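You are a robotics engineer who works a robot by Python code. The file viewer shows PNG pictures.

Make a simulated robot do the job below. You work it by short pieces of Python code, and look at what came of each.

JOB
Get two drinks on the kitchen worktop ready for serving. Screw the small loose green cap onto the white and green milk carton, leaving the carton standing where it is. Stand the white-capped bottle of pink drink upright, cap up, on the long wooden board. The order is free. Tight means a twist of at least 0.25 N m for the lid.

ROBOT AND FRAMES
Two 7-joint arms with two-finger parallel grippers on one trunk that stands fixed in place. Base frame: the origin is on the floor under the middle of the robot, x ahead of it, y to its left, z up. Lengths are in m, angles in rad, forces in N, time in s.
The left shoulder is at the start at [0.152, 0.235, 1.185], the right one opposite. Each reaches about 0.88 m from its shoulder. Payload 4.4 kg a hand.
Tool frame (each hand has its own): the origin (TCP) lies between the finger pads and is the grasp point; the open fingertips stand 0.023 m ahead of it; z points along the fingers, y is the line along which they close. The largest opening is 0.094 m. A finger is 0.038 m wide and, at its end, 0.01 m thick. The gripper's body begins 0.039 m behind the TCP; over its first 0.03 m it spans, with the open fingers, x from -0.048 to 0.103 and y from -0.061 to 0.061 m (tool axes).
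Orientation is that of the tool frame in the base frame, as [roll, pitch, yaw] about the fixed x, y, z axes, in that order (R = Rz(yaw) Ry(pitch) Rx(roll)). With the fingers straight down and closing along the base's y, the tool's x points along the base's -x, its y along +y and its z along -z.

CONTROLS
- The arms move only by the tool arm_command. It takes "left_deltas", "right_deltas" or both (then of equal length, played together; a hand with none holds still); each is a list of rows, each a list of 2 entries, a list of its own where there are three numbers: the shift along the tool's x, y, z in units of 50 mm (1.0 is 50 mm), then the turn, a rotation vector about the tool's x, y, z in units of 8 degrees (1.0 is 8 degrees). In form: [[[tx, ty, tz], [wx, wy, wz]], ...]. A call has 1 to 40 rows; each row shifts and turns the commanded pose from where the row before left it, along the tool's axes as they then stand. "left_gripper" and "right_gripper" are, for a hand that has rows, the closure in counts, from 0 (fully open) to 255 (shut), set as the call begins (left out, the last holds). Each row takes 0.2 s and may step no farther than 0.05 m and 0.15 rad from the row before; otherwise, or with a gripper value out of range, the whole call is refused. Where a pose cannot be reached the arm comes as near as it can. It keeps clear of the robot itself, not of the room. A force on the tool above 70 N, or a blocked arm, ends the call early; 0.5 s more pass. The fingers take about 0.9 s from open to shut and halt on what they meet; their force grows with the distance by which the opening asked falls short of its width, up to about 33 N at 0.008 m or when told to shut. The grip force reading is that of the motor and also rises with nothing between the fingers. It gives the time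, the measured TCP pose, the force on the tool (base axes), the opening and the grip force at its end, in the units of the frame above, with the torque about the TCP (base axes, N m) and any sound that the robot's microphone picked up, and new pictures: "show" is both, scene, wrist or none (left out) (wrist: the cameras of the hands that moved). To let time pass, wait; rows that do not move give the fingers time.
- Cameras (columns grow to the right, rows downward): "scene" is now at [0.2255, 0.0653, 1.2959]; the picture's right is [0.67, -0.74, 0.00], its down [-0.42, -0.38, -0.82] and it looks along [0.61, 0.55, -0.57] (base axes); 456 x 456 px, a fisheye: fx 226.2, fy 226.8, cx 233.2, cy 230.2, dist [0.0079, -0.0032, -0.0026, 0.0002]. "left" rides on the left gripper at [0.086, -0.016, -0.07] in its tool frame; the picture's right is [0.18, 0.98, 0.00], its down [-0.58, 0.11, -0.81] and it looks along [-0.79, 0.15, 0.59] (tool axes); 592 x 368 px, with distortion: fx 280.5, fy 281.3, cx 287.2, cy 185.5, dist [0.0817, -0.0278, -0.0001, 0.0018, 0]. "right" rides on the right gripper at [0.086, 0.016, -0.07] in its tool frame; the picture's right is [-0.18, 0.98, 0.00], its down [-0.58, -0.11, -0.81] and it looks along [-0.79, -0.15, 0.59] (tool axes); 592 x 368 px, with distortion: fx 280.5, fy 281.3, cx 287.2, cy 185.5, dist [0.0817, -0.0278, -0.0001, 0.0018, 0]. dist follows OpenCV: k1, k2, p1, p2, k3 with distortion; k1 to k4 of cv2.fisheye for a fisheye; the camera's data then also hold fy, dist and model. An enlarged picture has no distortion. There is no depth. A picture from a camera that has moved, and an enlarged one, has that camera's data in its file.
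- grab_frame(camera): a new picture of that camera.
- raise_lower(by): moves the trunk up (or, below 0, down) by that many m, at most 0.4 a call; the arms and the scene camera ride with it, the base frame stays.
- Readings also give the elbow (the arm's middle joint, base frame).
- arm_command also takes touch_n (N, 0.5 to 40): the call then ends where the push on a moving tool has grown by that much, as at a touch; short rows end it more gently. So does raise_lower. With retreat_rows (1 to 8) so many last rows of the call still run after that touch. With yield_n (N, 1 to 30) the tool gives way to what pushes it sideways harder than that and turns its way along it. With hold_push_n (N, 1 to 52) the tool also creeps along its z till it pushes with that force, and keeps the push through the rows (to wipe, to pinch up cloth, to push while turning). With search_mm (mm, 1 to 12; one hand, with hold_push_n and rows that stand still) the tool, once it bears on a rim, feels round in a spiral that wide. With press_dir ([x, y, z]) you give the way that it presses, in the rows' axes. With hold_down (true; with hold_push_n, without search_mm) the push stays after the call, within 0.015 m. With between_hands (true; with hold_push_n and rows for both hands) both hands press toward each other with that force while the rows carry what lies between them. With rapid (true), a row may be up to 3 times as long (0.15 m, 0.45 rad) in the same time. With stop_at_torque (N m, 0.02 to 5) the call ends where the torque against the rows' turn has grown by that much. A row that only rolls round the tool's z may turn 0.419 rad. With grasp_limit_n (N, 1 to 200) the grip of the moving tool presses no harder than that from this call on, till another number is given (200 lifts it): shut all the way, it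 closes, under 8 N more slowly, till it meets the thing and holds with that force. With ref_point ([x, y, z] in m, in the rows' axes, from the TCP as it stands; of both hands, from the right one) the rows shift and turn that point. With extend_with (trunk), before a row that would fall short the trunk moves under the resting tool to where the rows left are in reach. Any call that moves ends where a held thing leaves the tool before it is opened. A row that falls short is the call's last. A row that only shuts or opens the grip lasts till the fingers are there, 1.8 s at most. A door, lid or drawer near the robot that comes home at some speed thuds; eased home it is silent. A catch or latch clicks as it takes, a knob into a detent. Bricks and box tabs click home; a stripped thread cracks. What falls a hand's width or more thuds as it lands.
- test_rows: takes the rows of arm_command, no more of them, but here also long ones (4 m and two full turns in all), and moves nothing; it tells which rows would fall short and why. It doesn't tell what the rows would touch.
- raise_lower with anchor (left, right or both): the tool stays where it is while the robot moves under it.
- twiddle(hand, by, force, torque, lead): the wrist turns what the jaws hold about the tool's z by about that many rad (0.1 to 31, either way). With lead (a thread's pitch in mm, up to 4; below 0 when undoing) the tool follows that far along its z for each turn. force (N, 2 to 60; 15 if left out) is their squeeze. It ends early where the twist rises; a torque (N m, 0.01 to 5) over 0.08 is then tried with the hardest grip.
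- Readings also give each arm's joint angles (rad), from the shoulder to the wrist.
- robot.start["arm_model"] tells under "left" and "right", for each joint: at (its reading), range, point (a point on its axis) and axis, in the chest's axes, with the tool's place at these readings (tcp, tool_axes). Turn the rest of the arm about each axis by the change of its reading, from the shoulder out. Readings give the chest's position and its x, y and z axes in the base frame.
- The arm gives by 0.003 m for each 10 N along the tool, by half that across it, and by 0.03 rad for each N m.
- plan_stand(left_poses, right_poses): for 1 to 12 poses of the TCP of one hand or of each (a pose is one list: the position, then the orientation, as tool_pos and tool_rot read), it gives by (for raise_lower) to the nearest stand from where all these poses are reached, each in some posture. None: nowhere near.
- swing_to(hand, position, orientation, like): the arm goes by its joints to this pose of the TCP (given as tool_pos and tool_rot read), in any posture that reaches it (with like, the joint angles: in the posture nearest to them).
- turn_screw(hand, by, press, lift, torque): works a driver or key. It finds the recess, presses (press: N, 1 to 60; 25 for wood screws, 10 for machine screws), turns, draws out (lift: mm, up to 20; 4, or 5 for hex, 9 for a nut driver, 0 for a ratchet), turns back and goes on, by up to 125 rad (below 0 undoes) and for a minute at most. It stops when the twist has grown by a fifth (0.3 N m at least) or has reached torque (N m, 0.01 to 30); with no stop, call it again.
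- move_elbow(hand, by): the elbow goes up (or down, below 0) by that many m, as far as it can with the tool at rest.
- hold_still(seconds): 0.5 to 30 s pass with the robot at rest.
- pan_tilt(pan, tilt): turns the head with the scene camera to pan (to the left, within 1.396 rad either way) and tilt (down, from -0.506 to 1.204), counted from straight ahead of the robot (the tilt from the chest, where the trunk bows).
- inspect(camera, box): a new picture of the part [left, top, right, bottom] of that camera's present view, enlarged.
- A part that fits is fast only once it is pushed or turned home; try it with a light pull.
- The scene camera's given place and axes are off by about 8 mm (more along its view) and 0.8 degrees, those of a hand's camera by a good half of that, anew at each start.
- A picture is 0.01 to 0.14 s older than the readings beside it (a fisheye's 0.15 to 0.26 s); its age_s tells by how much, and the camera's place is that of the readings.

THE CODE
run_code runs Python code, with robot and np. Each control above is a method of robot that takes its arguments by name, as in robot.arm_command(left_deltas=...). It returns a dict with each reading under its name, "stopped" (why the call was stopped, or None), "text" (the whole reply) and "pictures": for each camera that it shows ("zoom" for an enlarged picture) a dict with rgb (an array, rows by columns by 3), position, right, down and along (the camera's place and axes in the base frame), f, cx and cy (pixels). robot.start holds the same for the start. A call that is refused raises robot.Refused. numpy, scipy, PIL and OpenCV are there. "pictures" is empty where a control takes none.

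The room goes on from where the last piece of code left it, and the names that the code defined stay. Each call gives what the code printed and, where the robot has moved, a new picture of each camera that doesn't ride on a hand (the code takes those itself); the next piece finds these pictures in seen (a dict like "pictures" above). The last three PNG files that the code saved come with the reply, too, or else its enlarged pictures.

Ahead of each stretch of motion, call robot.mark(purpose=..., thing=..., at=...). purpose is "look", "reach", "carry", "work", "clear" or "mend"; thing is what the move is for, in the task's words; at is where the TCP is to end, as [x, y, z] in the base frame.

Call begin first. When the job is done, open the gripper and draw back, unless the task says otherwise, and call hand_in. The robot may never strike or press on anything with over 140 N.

Request:
begin()

```text
The code runs in /workdir/runs/start0.
t: 0.0
left_tool_pos: [0.3651, 0.2788, 1.3361]
left_tool_rot: [-3.141, 0.0, -3.14]
left_force: [-0.9, -0.7, 0.5]
left_torque: [0.02, -0.01, -0.03]
left_width: 0.094
left_gripper_force: 0.2
left_joint angles: [2.112, 1.691, -0.806, 2.21, -0.665, 2.011, -1.845]
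left_elbow: [0.2639, 0.5641, 1.3267]
right_tool_pos: [0.4576, -0.0491, 1.3193]
right_tool_rot: [-3.14, 0.003, 3.141]
right_force: [0.1, 0.7, -0.2]
right_torque: [0.03, -0.02, -0.02]
right_width: 0.0942
right_gripper_force: 0.0
right_joint angles: [2.164, 0.93, -0.911, 1.929, -0.962, 1.92, -1.464]
right_elbow: [0.4646, -0.3687, 1.3466]
trunk travel left (down, up): [-0.174, 0.215]
chest position: [0.1058, 0.0005, 1.1658]
chest axes: [[0.9565, 0.0002, -0.2917], [-0.0002, 1.0, 0.0], [0.2917, 0.0001, 0.9565]]
head pan, tilt: [0.74, 0.606]
at 0 s; pictures: scene
```

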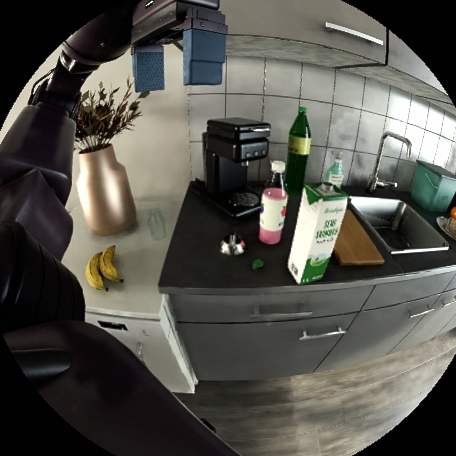

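```python
from PIL import Image
import json
print(robot.start.keys())
print({k:v for k,v in robot.start['pictures']['scene'].items() if k!='rgb'})
print(robot.start['arm_model'])
def save(p,name,scale=1):
    im=Image.fromarray(np.asarray(p['rgb']).astype('uint8'))
    if scale!=1: im=im.resize((int(im.width*scale),int(im.height*scale)),Image.LANCZOS)
    im.save(name)
s0=robot.start['pictures']['scene']
save(s0,'s0.png',2)
z1=robot.inspect(camera='scene',box=[210,130,400,310])
print(z1['text'])
z1=z1['pictures']['zoom']
print({k:v for k,v in z1.items() if k!='rgb'}, z1['rgb'].shape)
save(z1,'z1.png')
```

```text
dict_keys(['stopped', 'text', 't', 'left_tool_pos', 'left_tool_rot', 'left_force', 'left_torque', 'left_width', 'left_gripper_force', 'left_joint angles', 'left_elbow', 'right_tool_pos', 'right_tool_rot', 'right_force', 'right_torque', 'right_width', 'right_gripper_force', 'right_joint angles', 'right_elbow', 'trunk travel left (down, up)', 'chest position', 'chest axes', 'head pan, tilt', 'pictures', 'arm_model'])
{'position': array([0.2255, 0.0653, 1.2959]), 'right': array([ 0.6741, -0.7386,  0.    ]), 'down': array([-0.4207, -0.384 , -0.8219]), 'along': array([ 0.6071,  0.5541, -0.5696]), 'f': 226.2, 'cx': 233.2, 'cy': 230.2, 'fy': 226.8, 'dist': array([ 0.0079, -0.0032, -0.0026,  0.0002]), 'model': 'fisheye', 'age_s': 0.207}
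{'left': {'at': [2.11202, 1.69087, -0.80669, 2.20959, -0.66567, 2.00992, -1.84534], 'range': [[-1.15192, 2.96706], [-0.40143, 2.56563], [-2.56563, 2.56563], [0.03491, 2.51327], [-2.86234, 2.86234], [-2.00713, 2.00713], [-3.00197, 3.00197]], 'point': [[0.02, 0.1708, 0.0], [0.0387, 0.235, 0.0316], [0.056, 0.3375, 0.0742], [0.1041, 0.5638, 0.2013], [0.1251, 0.4831, 0.2805], [0.1513, 0.2784, 0.393], [0.1673, 0.2784, 0.3404]], 'axis': [[0.0, -0.9553, -0.2955], [-0.5151, -0.2533, 0.8188], [-0.1533, -0.9127, -0.3788], [0.9554, -0.039, -0.2928], [-0.1113, 0.8707, -0.479], [0.9204, 0.2721, 0.2808], [-0.292, 0.0006, 0.9564]], 'slides': [False, False, False, False, False, False, False], 'tcp': [0.1986, 0.2783, 0.2381], 'tool_axes': [[-0.9564, -0.0011, -0.292], [-0.0008, 1.0, -0.0008], [0.292, -0.0006, -0.9564]]}, 'right': {'at': [2.16334, 0.92991, -0.91036, 1.92929, -0.96185, 1.92004, -1.46468], 'range': [[-1.15192, 2.96706], [-0.40143, 2.56563], [-2.56563, 2.56563], [0.03491, 2.51327], [-2.86234, 2.86234], [-2.00713, 2.00713], [-3.00197, 3.00197]], 'point': [[0.02, -0.1708, 0.0], [0.0381, -0.2347, 0.0325], [0.1134, -0.283, 0.1005], [0.2905, -0.369, 0.2764], [0.2893, -0.2691, 0.3335], [0.2436, -0.0495, 0.4037], [0.2597, -0.0495, 0.3511]], 'axis': [[0.0, -0.9553, 0.2955], [0.5585, -0.2451, -0.7925], [0.6703, -0.4294, 0.6052], [-0.7408, -0.3396, 0.5795], [-0.1945, 0.9343, 0.2988], [-0.9511, -0.1051, -0.2905], [0.2921, 0.0005, -0.9564]], 'slides': [False, False, False, False, False, False, False], 'tcp': [0.2909, -0.0495, 0.2488], 'tool_axes': [[-0.9564, 0.0007, -0.2921], [0.0005, 1.0, 0.0007], [0.2921, 0.0005, -0.9564]]}}
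1.83 times; it has an f, cx and cy of its own
{'position': array([0.2255, 0.0653, 1.2959]), 'right': array([ 0.6741, -0.7386,  0.    ]), 'down': array([-0.4207, -0.384 , -0.8219]), 'along': array([ 0.6071,  0.5541, -0.5696]), 'f': 414.5, 'cx': 45.4, 'cy': 256.2, 'age_s': 0.207} (456, 456, 3)
at 0 s; pictures: s0.png, z1.png
```

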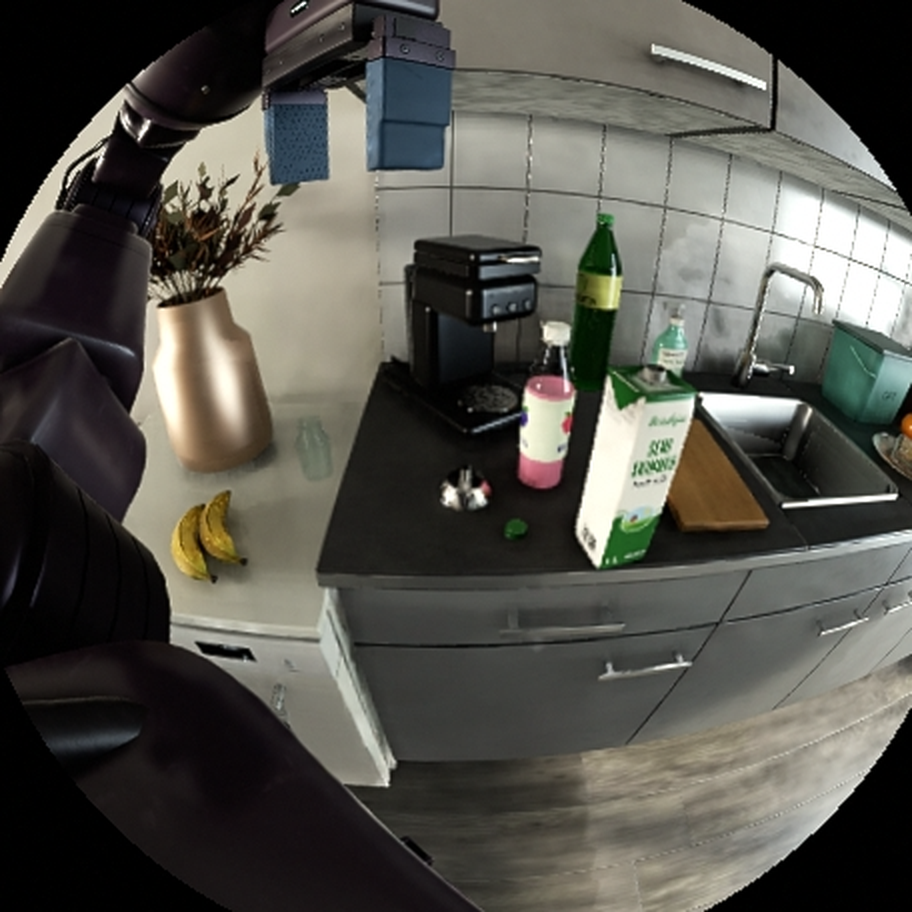

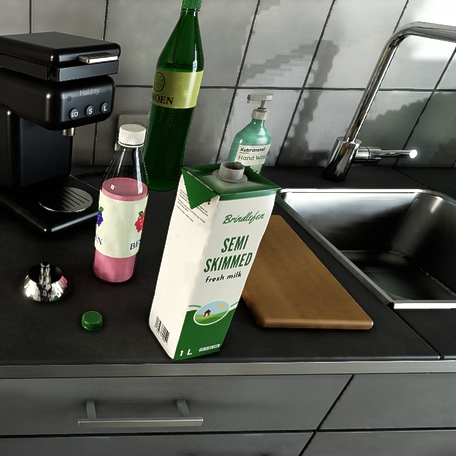

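```python
L0=robot.grab_frame(camera='left')['pictures']['left']
R0=robot.grab_frame(camera='right')['pictures']['right']
for p in (L0,R0): print({k:v for k,v in p.items() if k!='rgb'})
save(L0,'L0.png',2);save(R0,'R0.png',2)
```

```text
{'position': array([0.2795, 0.2617, 1.4054]), 'right': array([-1.856e-01,  9.827e-01, -7.000e-04]), 'down': array([0.5817, 0.1105, 0.8059]), 'along': array([ 0.792 ,  0.1491, -0.592 ]), 'f': 280.5, 'cx': 287.2, 'cy': 185.5, 'fy': 281.3, 'dist': array([ 0.0817, -0.0278, -0.0001,  0.0018,  0.    ]), 'model': 'radial', 'age_s': 0.034}
{'position': array([ 0.3698, -0.0328,  1.3897]), 'right': array([1.852e-01, 9.827e-01, 7.000e-04]), 'down': array([ 0.5796, -0.1099,  0.8074]), 'along': array([ 0.7935, -0.1491, -0.5899]), 'f': 280.5, 'cx': 287.2, 'cy': 185.5, 'fy': 281.3, 'dist': array([ 0.0817, -0.0278, -0.0001,  0.0018,  0.    ]), 'model': 'radial', 'age_s': 0.035}
at 0 s; pictures: L0.png, R0.png
```

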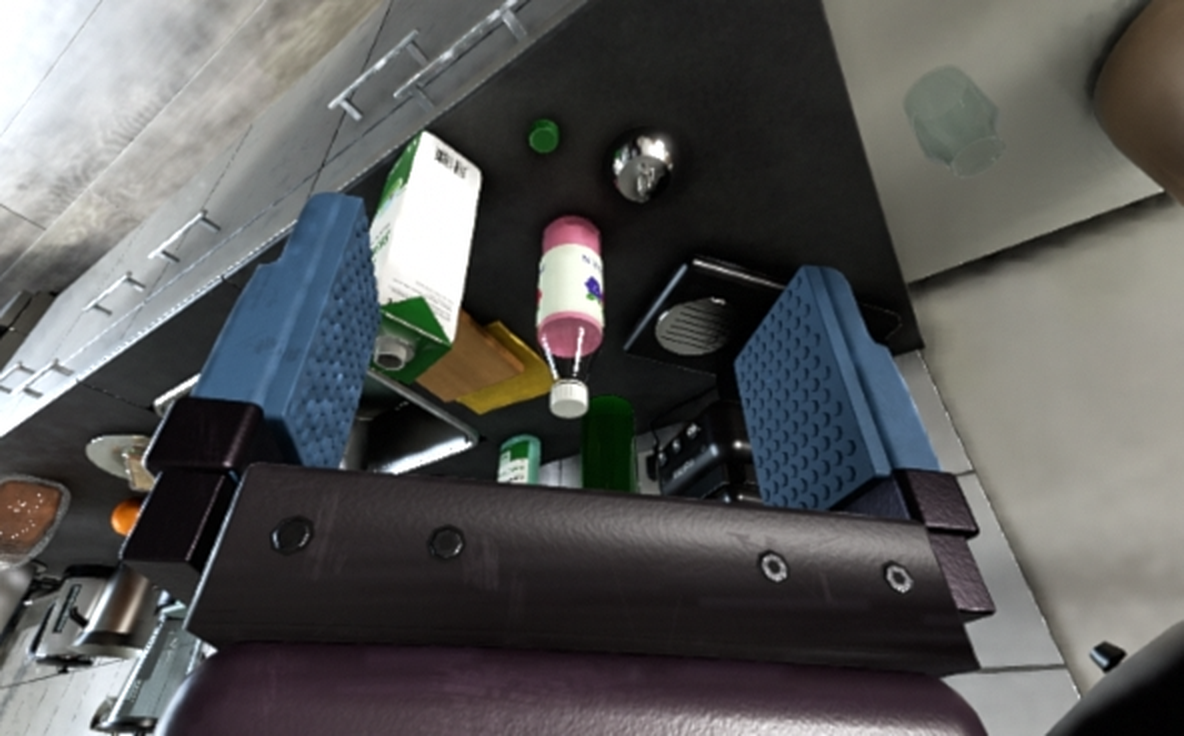

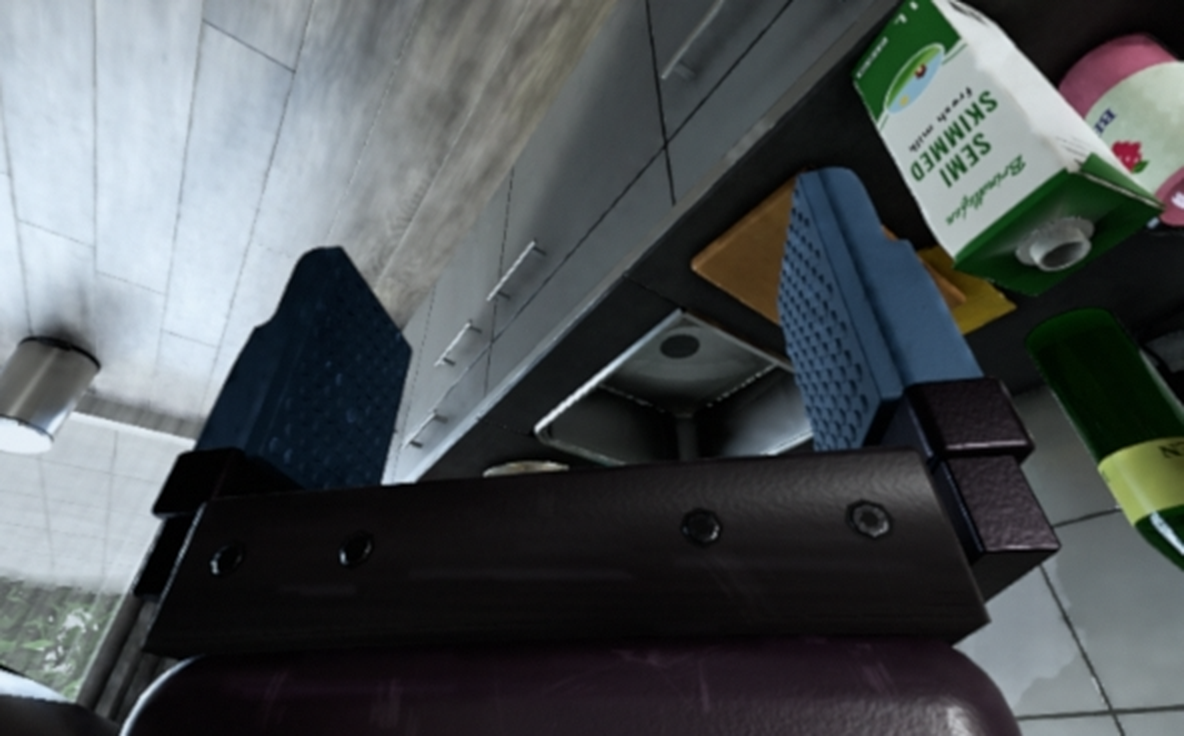

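```python
import cv2
from scipy.spatial.transform import Rotation as Rot
def zoom(cam,box,name=None,scale=2):
    p=robot.inspect(camera=cam,box=box)['pictures']['zoom']
    if name: save(p,name,scale)
    return p
def ray(p,u,v):
    fy=p.get('fy',p['f'])
    K=np.array([[p['f'],0,p['cx']],[0,fy,p['cy']],[0,0,1]])
    pt=np.array([[[u,v]]],float)
    m=p.get('model')
    if m=='fisheye':
        x,y=cv2.fisheye.undistortPoints(pt,K,np.array(p['dist'],float))[0,0]
    elif m=='radial':
        x,y=cv2.undistortPoints(pt,K,np.array(p['dist'],float))[0,0]
    else:
        x,y=(u-p['cx'])/p['f'],(v-p['cy'])/fy
    d=x*np.array(p['right'])+y*np.array(p['down'])+np.array(p['along'])
    return np.array(p['position']),d/np.linalg.norm(d)
def proj(p,X):
    X=np.atleast_2d(X)-np.array(p['position'])
    c=np.stack([X@p['right'],X@p['down'],X@p['along']],1)
    fy=p.get('fy',p['f'])
    K=np.array([[p['f'],0,p['cx']],[0,fy,p['cy']],[0,0,1]])
    m=p.get('model')
    if m=='fisheye':
        return cv2.fisheye.projectPoints(c[None].astype(float),np.zeros(3),np.zeros(3),K,np.array(p['dist'],float))[0].reshape(-1,2)
    D=np.array(p['dist'],float) if m=='radial' else np.zeros(5)
    return cv2.projectPoints(c.astype(float),np.zeros(3),np.zeros(3),K,D)[0].reshape(-1,2)
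def tri(*rays):
    A=np.zeros((3,3));b=np.zeros(3)
    for o,d in rays:
        M=np.eye(3)-np.outer(d,d);A+=M;b+=M@o
    X=np.linalg.solve(A,b)
    return X,[float(np.linalg.norm(np.cross(X-o,d))) for o,d in rays]
def onz(r,z):
    o,d=r;return o+d*(z-o[2])/d[2]
zl=zoom('left',[160,40,360,220],'zl.png')
zr=zoom('right',[400,0,592,180],'zr.png')
zs=zoom('scene',[240,150,360,290],'zs.png')
for p in (zl,zr,zs): print(p['rgb'].shape,p['f'],p['cx'],p['cy'])
```

```text
(373, 592, 3) 592.6 352.1 300.6
(373, 592, 3) 605.3 -29.0 384.2
(456, 456, 3) 636.0 9.1 263.5
at 0 s; pictures: zl.png, zr.png, zs.png
```

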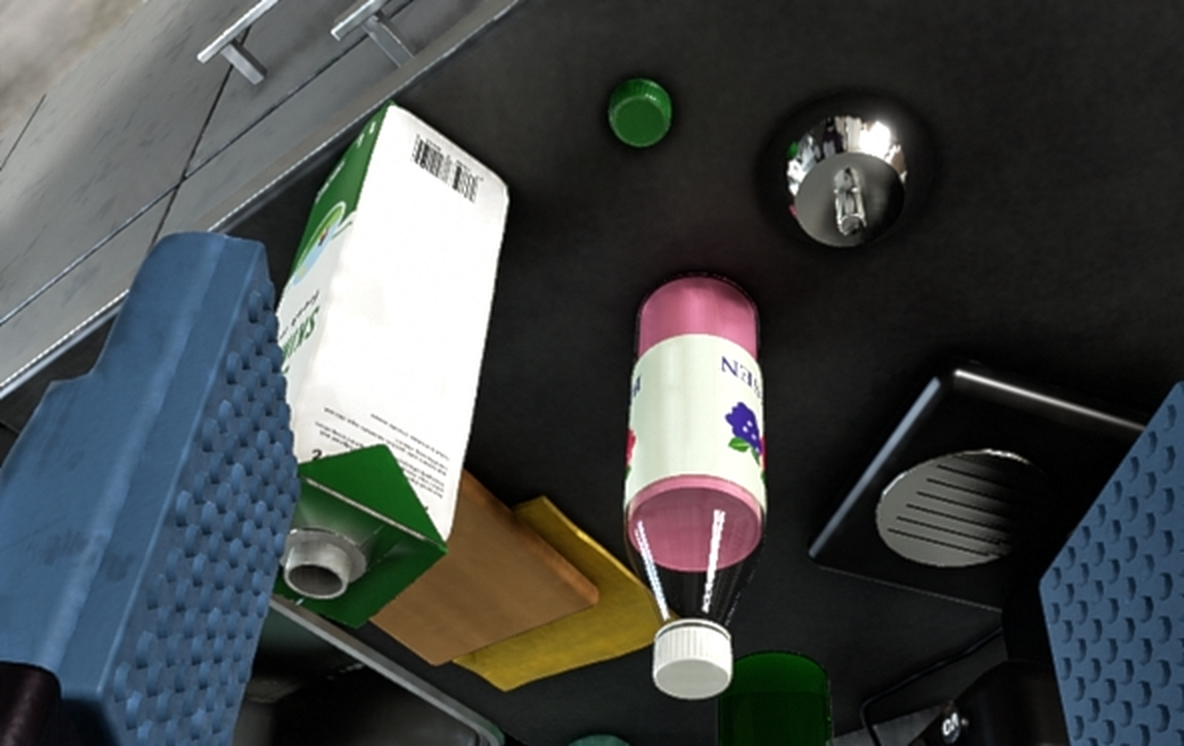

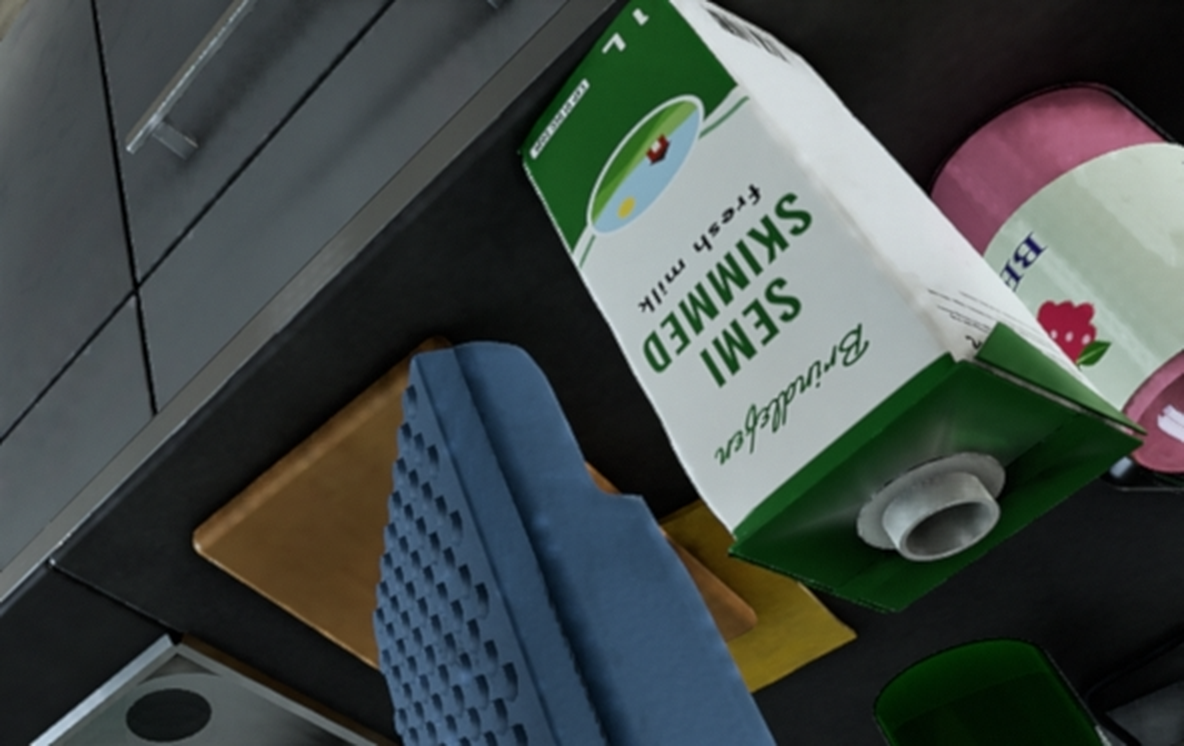

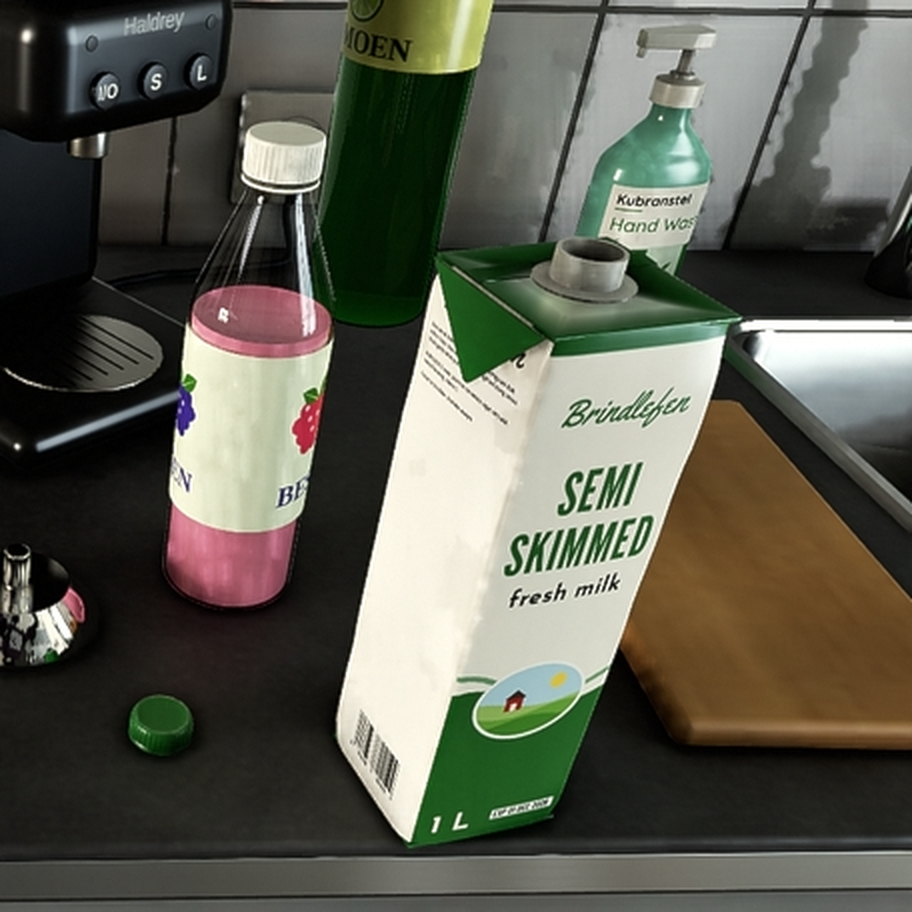

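```python
np.set_printoptions(precision=4,suppress=True)
def r2(p,u,v,s=2): return ray(p,(u+.5)/s-.5,(v+.5)/s-.5)
pts={
'spout':[(zl,316,575),(zr,949,530),(zs,592,250)],
'top_FL':[(zr,958,358),(zs,553,342)],
'top_FR':[(zr,729,553),(zs,741,318)],
'top_BL':[(zl,446,548),(zr,1145,433),(zs,437,255)],
'top_BR':[(zl,358,627),(zr,897,612),],
'bot_FL':[(zl,390,101),(zs,408,846)],
'bot_FR':[(zr,521,152),(zs,554,817)],
'bot_BL':[(zl,508,185),(zs,336,738)],
'flaptip':[(zl,385,446),(zr,999,324),(zs,465,385)],
'cap':[(zl,640,118),(zs,161,717)],
'bcap':[(zl,693,673),(zs,286,134)],
'funnel':[(zl,851,225),(zs,16,551)],
'boardBL':[(zl,598,598),(zr,757,622)],
'house':[(zl,325,237),(zr,658,150),(zs,517,700)],
}
P={}
for k,v in pts.items():
    X,e=tri(*[r2(*a) for a in v]);P[k]=X
    print(k,X,np.array(e))
    if len(v)==3: print('   LR',tri(*[r2(*a) for a in v[:2]]))
```

```text
spout [0.639  0.1894 1.1419] [0.0036 0.0051 0.0066]
   LR (array([0.6354, 0.1877, 1.1489]), [0.0016104178433333314, 0.0016104178433335255])
top_FL [0.6031 0.1863 1.1196] [0.0029 0.0029]
top_FR [0.6663 0.1506 1.1182] [0.0042 0.0042]
top_BL [0.625  0.2342 1.1318] [0.0044 0.0036 0.0065]
   LR (array([0.6218, 0.2318, 1.1387]), [6.247794693008916e-05, 6.24779469300833e-05])
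top_BR [0.6815 0.1983 1.1379] [0.0012 0.0012]
bot_FL [0.5915 0.1803 0.9048] [0.0073 0.0073]
bot_FR [0.6664 0.1549 0.8795] [0.0042 0.0042]
bot_BL [0.6269 0.2345 0.9031] [0.0068 0.0068]
flaptip [0.6097 0.2084 1.0986] [0.0056 0.004  0.0077]
   LR (array([0.6064, 0.2059, 1.1073]), [0.00010645199434914304, 0.00010645199434929848])
cap [0.5718 0.2908 0.9178] [0.0063 0.0063]
bcap [0.6904 0.3362 1.1323] [0.0036 0.0036]
funnel [0.5864 0.3897 0.9502] [0.006 0.006]
boardBL [0.9212 0.3099 0.9376] [0.004 0.004]
house [0.6156 0.1644 0.9787] [0.0056 0.0032 0.0072]
   LR (array([0.6129, 0.1626, 0.9887]), [0.00028274390406674346, 0.000282743904066545])
at 0 s; pictures: none, as the robot has not moved
```

```python
def zoomat(cam,base,X,half,name,scale=2):
    u,v=proj(base,X)[0]
    H,W=base['rgb'].shape[:2]
    hw=half*W/H
    box=[max(0,u-hw),max(0,v-half),min(W,u+hw),min(H,v+half)]
    return zoom(cam,[int(round(b)) for b in box],name,scale)
zs_sp=zoomat('scene',s0,P['spout']-[0,0,0.02],38,'a.png')
zl_sp=zoomat('left',L0,P['spout']-[0,0,0.01],36,'b.png')
zr_sp=zoomat('right',R0,P['spout']-[0,0,0.01],42,'c.png')
```

```text
at 0 s; pictures: a.png, b.png, c.png
```

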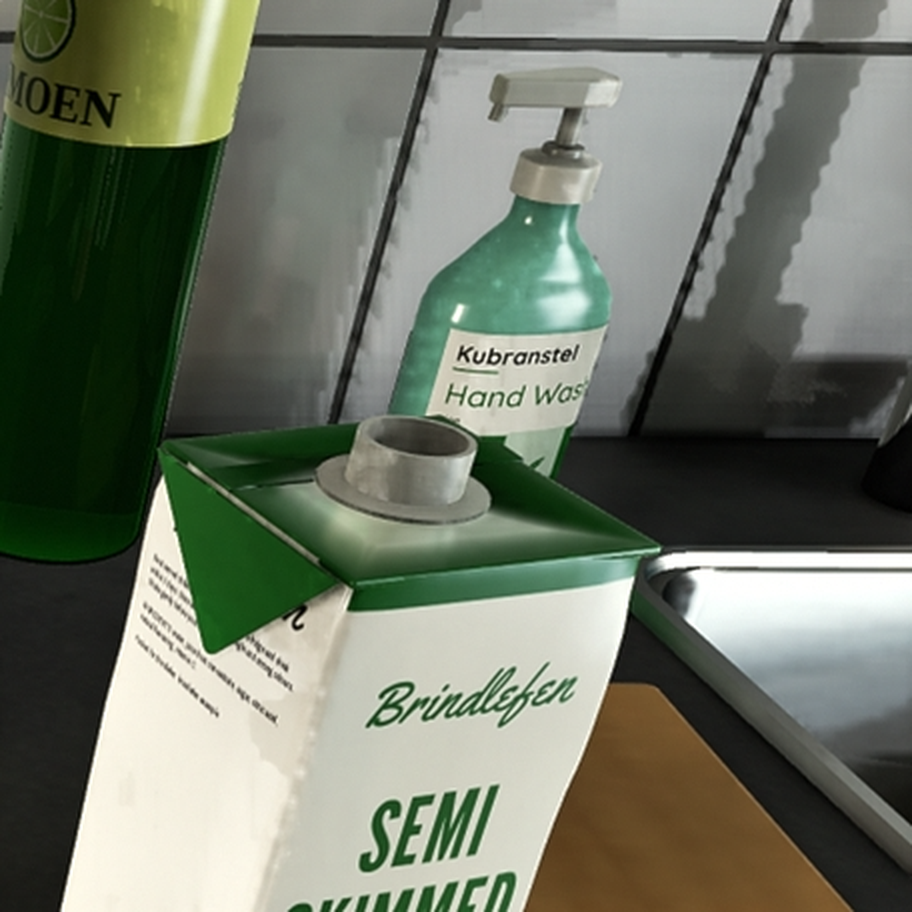

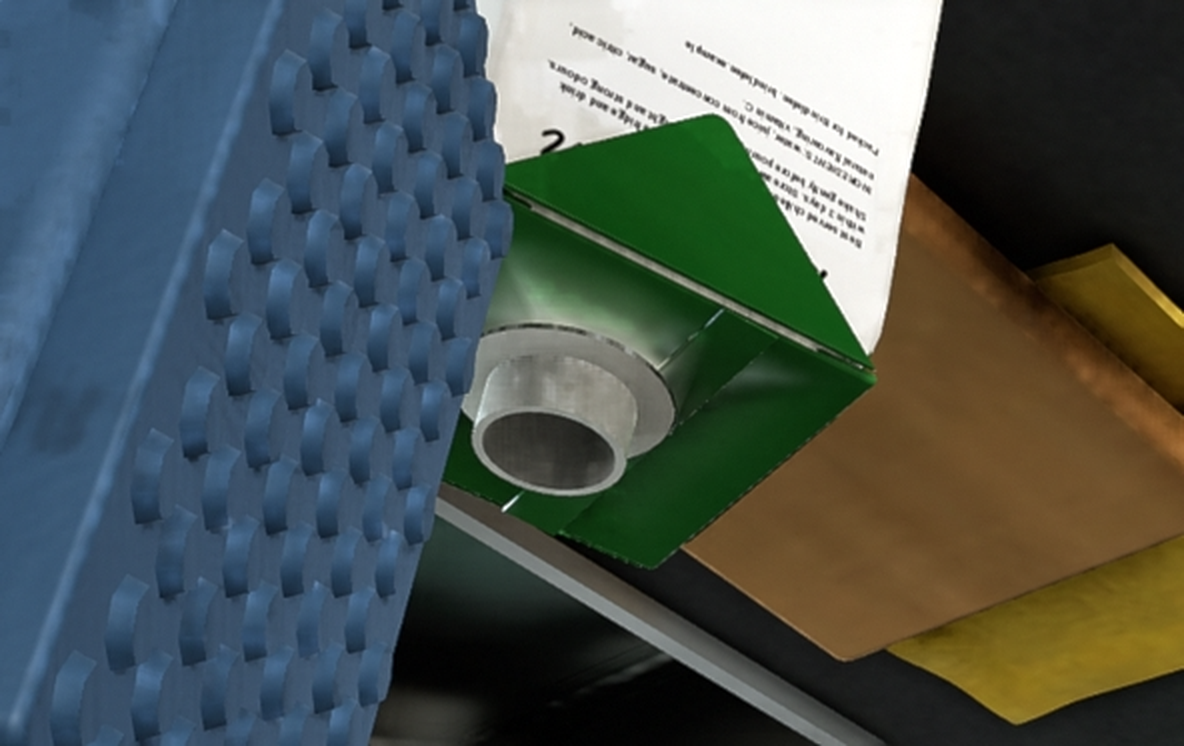

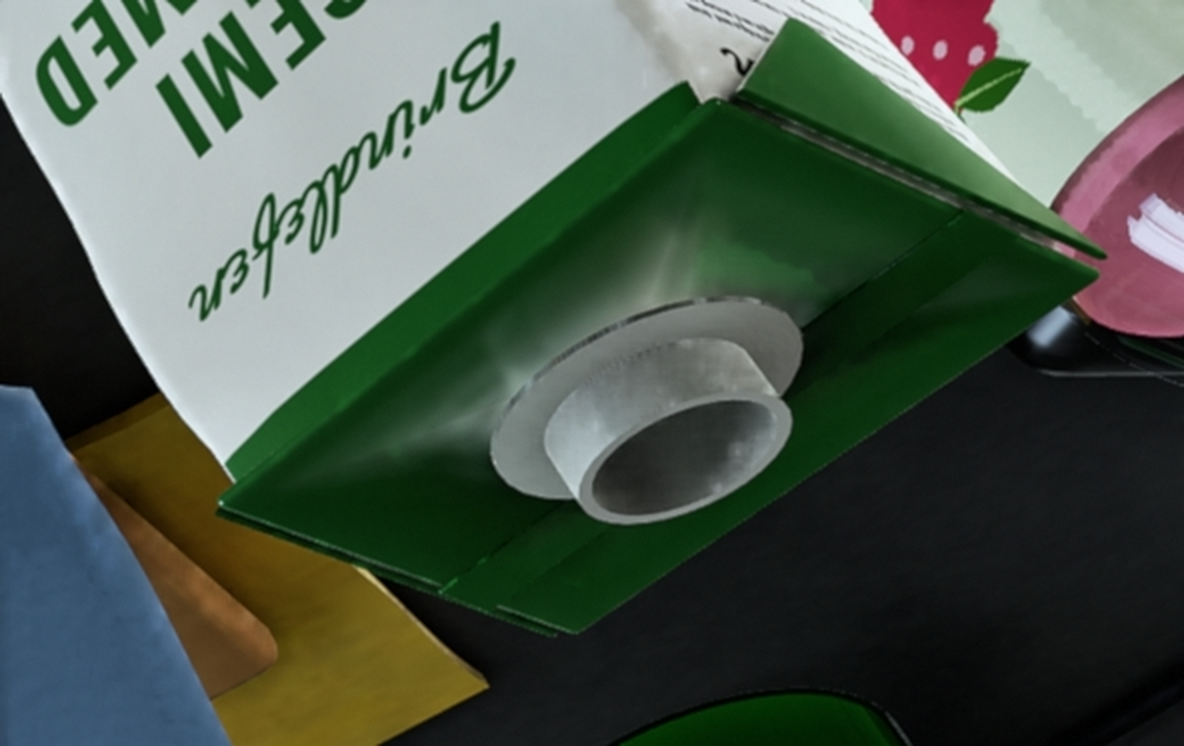

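```python
zs_cap=zoomat('scene',s0,P['cap']+[0,0.02,0.01],38,'a.png')
zl_cap=zoomat('left',L0,P['cap']+[0.01,0.02,0.0],45,'b.png')
zs_w=zoom('scene',[150,180,456,380],'c.png',3)
```

```text
at 0 s; pictures: a.png, b.png, c.png
```

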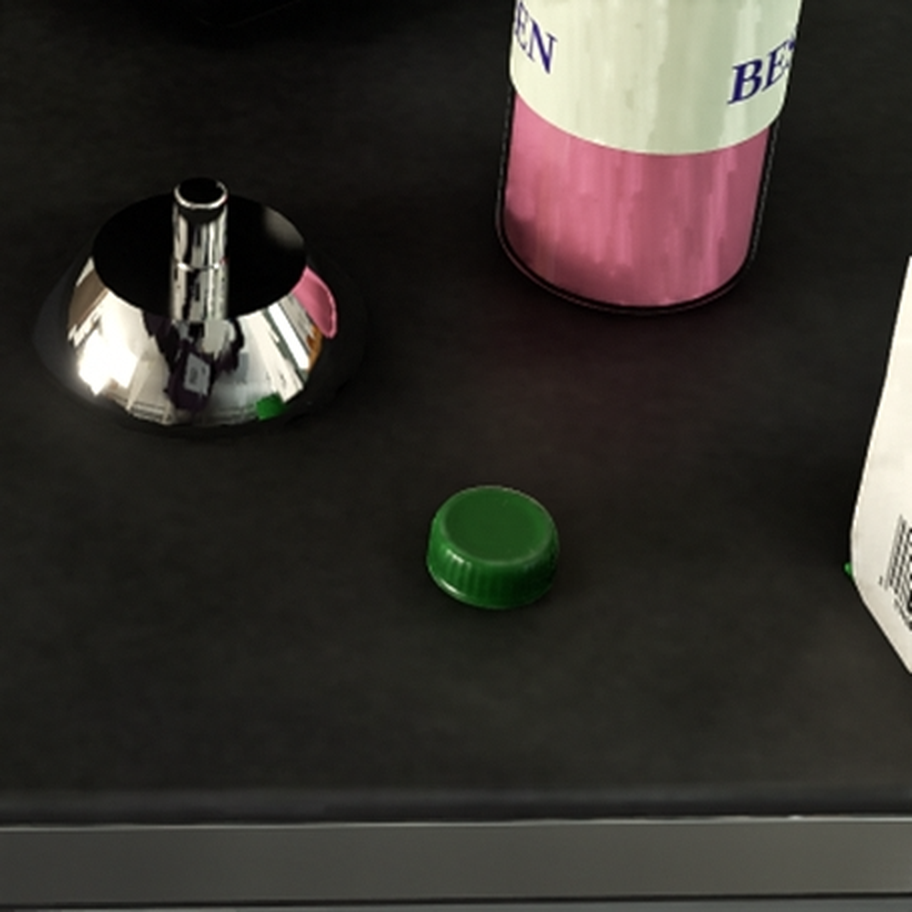

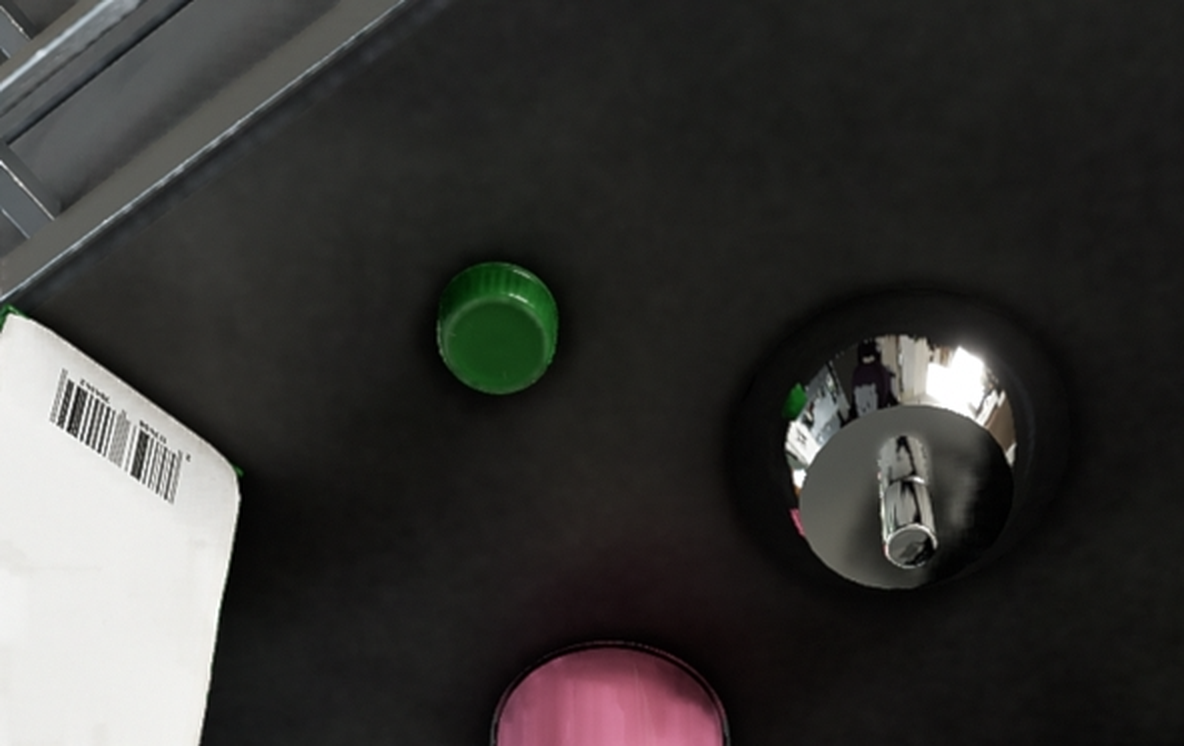

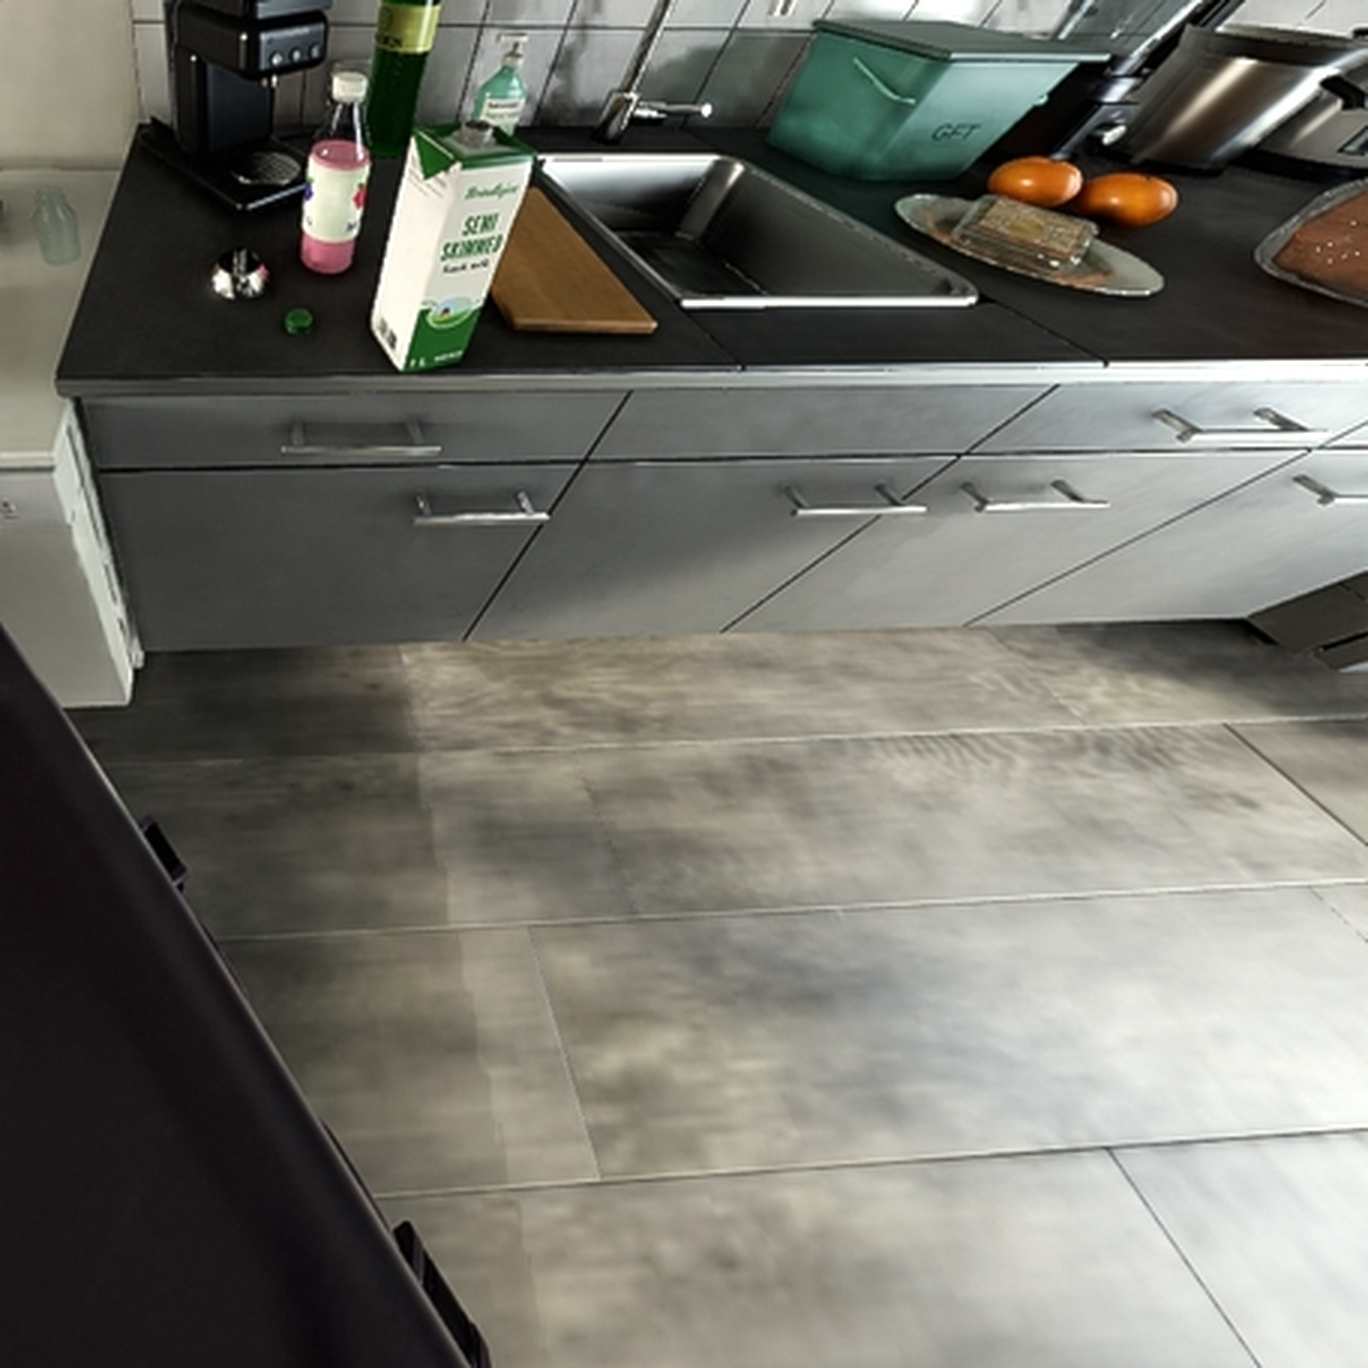

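```python
from scipy.optimize import least_squares
for p in (s0,z1,zs,zs_sp,zs_cap,zs_w): p['cam']='S'
for p in (L0,zl,zl_sp,zl_cap): p['cam']='L'
for p in (R0,zr,zr_sp): p['cam']='R'
OBS={
'spout':[(zs_sp,417,438),(zl_sp,549,452),(zr_sp,685,458)],
'top_FL':[(zs_sp,354,586),(zr_sp,718,104)],
'top_FR':[(zs_sp,661,549),(zr_sp,218,506)],
'top_BL':[(zs_sp,162,441),(zl_sp,877,378),(zr_sp,1099,273)],
'top_BR':[(zl_sp,652,569),(zr_sp,577,633)],
'flaptip':[(zs_sp,211,655),(zl_sp,717,115),(zr_sp,790,19)],
'seamL':[(zl_sp,723,310),(zr_sp,961,210),(zs_sp,233,488)],
'seamR':[(zl_sp,503,511),(zr_sp,441,592)],
'cap':[(zs_cap,494,524),(zl_cap,497,345)],
'funnel':[(zs_cap,201,192),(zl_cap,911,545)],
'bot_BL':[(zs_cap,845,570),(zl_cap,243,472)],
'bot_FL':[(zl,390,101),(zs,408,846)],
'bot_FR':[(zr,519,152),(zs,554,817)],
'doorx':[(zr,135,288),(zs_w,584,461,3),(zl,181,180)],
'wseam':[(zr,50,563),(zs_w,742,367,3)],
'boardFR':[(zr,194,543),(zs_w,657,326,3)],
'handle':[(zr,130,150),(zl,203,58),(zs_w,548,516,3)],
'boardBR':[(zl_sp,845,659),(zr_sp,275,660),(zs_sp,655,686)],
'yellowBR':[(zl_sp,1018,724),(zr_sp,488,686)],
'house':[(zl,325,237),(zr,658,150),(zs,517,700)],
'bcap':[(zl,693,673),(zs,286,134)],
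}
CORR={'S':np.zeros(6),'L':np.zeros(6),'R':np.zeros(6)}
def camR(p): return np.stack([p['right'],p['down'],p['along']],1)
def corr(p,C=None):
    c=(C or CORR)[p['cam']]
    R=camR(p);R2=R@Rot.from_rotvec(c[3:]).as_matrix()
    q=dict(p);q['position']=np.array(p['position'])+R@c[:3]
    q['right'],q['down'],q['along']=R2[:,0],R2[:,1],R2[:,2]
    return q
def rc(p,u,v,s=2): return r2(corr(p),u,v,s)
SIG={'S':np.array([.004,.004,.007]+[np.radians(.5)]*3),'L':np.array([.0023,.0023,.004]+[np.radians(.3)]*3)}
SIG['R']=SIG['L']
def BA(OBS,extra=None,verbose=True):
    names=list(OBS)
    loc={}
    for k in names:
        loc[k]=[]
        for a in OBS[k]:
            o,d=r2(*a);R=camR(a[0]);loc[k].append((a[0]['cam'],o,R,np.linalg.solve(R,d),max(0.8/a[0]['f'],0.0008)))
    x0=np.concatenate([CORR['S'],CORR['L'],CORR['R']]+[tri(*[rc(*a) for a in OBS[k]])[0] for k in names])
    def unpack(x): return {'S':x[:6],'L':x[6:12],'R':x[12:18]},{k:x[18+3*i:21+3*i] for i,k in enumerate(names)}
    def res(x,det=False):
        C,Q=unpack(x);r=[];D={}
        Rm={c:Rot.from_rotvec(C[c][3:]).as_matrix() for c in C}
        for c in C: r+=list(C[c]/SIG[c])
        for k in names:
            D[k]=[]
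            for c,o,R,d,s in loc[k]:
                v=Q[k]-(o+R@C[c][:3]);v=v/np.linalg.norm(v)
                dd=R@Rm[c]@d;dd/=np.linalg.norm(dd)
                e=(v-dd)/s;r+=list(e);D[k].append(round(float(np.linalg.norm(e)),1))
        if extra: r+=list(extra(Q,C))
        return D if det else np.array(r)
    sol=least_squares(res,x0,loss='soft_l1',f_scale=2.0,x_scale=0.01)
    C,Q=unpack(sol.x);D=res(sol.x,True)
    cov=np.linalg.inv(sol.jac.T@sol.jac);sd=np.sqrt(np.diag(cov))
    if verbose:
        for i,c in enumerate(C): print(c,C[c][:3]*1000,np.degrees(C[c][3:]),'sd',(sd[6*i:6*i+3]*1000).round(1))
        for i,k in enumerate(names): print(k,Q[k],D[k],(sd[18+3*i:21+3*i]*1000).round(1))
    return C,Q
def extra(Q,C):
    return [(Q['bot_BL'][2]-Q['bot_FL'][2])/.001,(Q['bot_FR'][2]-Q['bot_FL'][2])/.001,(Q['wseam'][2]-Q['bot_FL'][2])/.003,
            (Q['top_FL'][2]-Q['top_FR'][2])/.0007,(Q['top_BL'][2]-Q['top_BR'][2])/.0007,(Q['seamL'][2]-Q['seamR'][2])/.0007]
CORR,P=BA(OBS,extra)
```

```text
S [ 8.7528 -1.843  -2.916 ] [ 0.2278 -0.0511 -1.869 ] sd [3.3 2.9 3. ]
L [1.2667 3.1632 2.6516] [ 0.4977  0.0815 -0.8225] sd [2.4 2.5 3.2]
R [-0.8553 -6.4073 -4.3656] [-0.775  -0.9392  0.847 ] sd [2.2 3.2 3.4]
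spout [0.6447 0.1886 1.1443] [0.3, 0.1, 0.2] [7.6 2.7 5.1]
top_FL [0.5965 0.177  1.1327] [0.8, 0.8] [6.6 2.6 5.2]
top_FR [0.6554 0.1413 1.1325] [2.1, 1.9] [7.7 2.7 5.2]
top_BL [0.6327 0.2346 1.1329] [1.4, 2.1, 2.5] [7.6 2.9 5.5]
top_BR [0.6924 0.1992 1.1324] [3.7, 2.3] [8.8 2.9 5.5]
flaptip [0.6135 0.2061 1.1012] [1.2, 1.4, 0.6] [7.3 2.7 5.9]
seamL [0.6191 0.2124 1.1337] [0.9, 0.7, 0.2] [7.2 2.7 5.3]
seamR [0.6792 0.1767 1.1328] [1.9, 1.1] [8.4 2.7 5.4]
cap [0.5773 0.2875 0.9213] [0.7, 0.7] [ 7.7  4.1 10. ]
funnel [0.5898 0.3869 0.9509] [0.1, 0.1] [8.1 5.7 9.7]
bot_BL [0.631  0.2322 0.909 ] [0.2, 0.2] [ 8.9  3.6 10.6]
bot_FL [0.5976 0.1765 0.909 ] [0.4, 0.3] [ 8.3  3.2 10.5]
bot_FR [0.655  0.1416 0.9089] [0.4, 0.4] [ 9.5  3.2 10.6]
doorx [ 0.8266 -0.0035  0.6931] [1.5, 1.6, 2.6] [17.9  6.7 21.5]
wseam [ 0.8427 -0.0713  0.9089] [0.4, 2.2] [14.4  7.1 11. ]
boardFR [0.8328 0.006  0.9201] [0.4, 1.9] [18.2  5.5 15.6]
handle [0.77   0.0033 0.6331] [1.6, 2.6, 1.0] [16.4  6.6 23.5]
boardBR [0.8043 0.2222 1.0462] [42.2, 4.5, 118.3] [12.9  3.5  8.3]
yellowBR [0.8118 0.26   1.0606] [29.3, 13.9] [13.4  3.9  9. ]
house [0.6197 0.1608 0.9829] [0.6, 0.9, 0.8] [8.2 2.9 8.5]
bcap [0.6866 0.3351 1.1382] [2.1, 2.2] [9.5 4.5 6. ]
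at 0 s; pictures: none, as the robot has not moved
```

```python
OBS['boardBR']=[(zl_sp,845,659),(zs_sp,655,686)]
OBS.pop('yellowBR')
OBS['boardBL']=[(zl,596,601),(zr_sp,274,662)]
def extra(Q,C):
    return [(Q['bot_BL'][2]-Q['bot_FL'][2])/.001,(Q['bot_FR'][2]-Q['bot_FL'][2])/.001,(Q['wseam'][2]-Q['bot_FL'][2])/.003,
            (Q['top_FL'][2]-Q['top_FR'][2])/.0007,(Q['top_BL'][2]-Q['top_BR'][2])/.0007,(Q['seamL'][2]-Q['seamR'][2])/.0007]+\
           [ (Q['top_'+k][i]-Q['bot_'+k][i])/.002 for k in ('FL','FR','BL') for i in (0,1)]
CORR={c:np.zeros(6) for c in 'SLR'}
CORR,P=BA(OBS,extra)
zs_up=zoom('scene',[180,0,456,200],'a.png',2);zs_up['cam']='S'
zs_b=zoom('scene',[310,190,400,280],'b.png',2);zs_b['cam']='S'
zl_b=zoom('left',[190,130,400,260],'c.png',2);zl_b['cam']='L'
```

```text
S [ 6.9167 -5.4699 -2.2466] [-0.0093  0.0426 -0.9096] sd [2.5 2.7 2.9]
L [ 1.101  -2.9996 -4.8708] [-0.2647 -0.1293  0.2171] sd [2.3 1.9 3.1]
R [0.4692 0.4882 2.9792] [ 0.383  -0.2748 -0.1497] sd [2.2 1.9 3.2]
spout [0.6368 0.1856 1.1465] [1.1, 0.8, 0.4] [5.5 2.4 4.5]
top_FL [0.5925 0.1759 1.1337] [0.6, 0.5] [5.  2.3 4.6]
top_FR [0.649  0.1405 1.1336] [0.2, 0.3] [5.7 2.3 4.6]
top_BL [0.6259 0.2315 1.1351] [0.8, 0.6, 0.6] [5.5 2.7 4.7]
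top_BR [0.6822 0.1961 1.1353] [0.2, 0.2] [6.2 2.5 4.7]
flaptip [0.607  0.2039 1.1034] [0.3, 0.5, 0.2] [5.2 2.5 5. ]
seamL [0.6123 0.2095 1.1359] [0.5, 1.0, 0.4] [5.2 2.5 4.6]
seamR [0.6693 0.1739 1.1359] [0.2, 0.2] [6.  2.4 4.6]
cap [0.5746 0.2886 0.9228] [0.2, 0.2] [5.2 3.5 7.8]
funnel [0.5899 0.3885 0.9515] [0.4, 0.3] [5.4 4.7 7.5]
bot_BL [0.6268 0.2325 0.9107] [0.8, 0.9] [5.7 3.  8. ]
bot_FL [0.5924 0.1774 0.9108] [0.1, 0.3] [5.3 2.6 8. ]
bot_FR [0.6476 0.142  0.9109] [0.8, 0.4] [6.1 2.5 8. ]
doorx [0.8102 0.0016 0.7043] [0.3, 0.3, 0.4] [10.8  4.  14.7]
wseam [ 0.8329 -0.0638  0.9106] [0.1, 0.3] [9.4 4.3 8.5]
boardFR [0.8194 0.0115 0.9243] [0.0, 0.0] [12.8  3.5 12.3]
handle [0.7588 0.0077 0.6384] [0.0, 0.1, 0.4] [ 9.9  4.  16.1]
boardBR [1.0365 0.1999 0.9263] [0.2, 0.2] [15.2  3.8 10.4]
house [0.613  0.1606 0.9854] [0.8, 0.9, 1.1] [5.6 2.5 6.8]
bcap [0.687  0.3329 1.1385] [1.1, 1.1] [6.8 4.  5.1]
boardBL [0.9267 0.3078 0.9333] [1.0, 0.5] [12.4  4.8  9.6]
at 0 s; pictures: a.png, b.png, c.png
```

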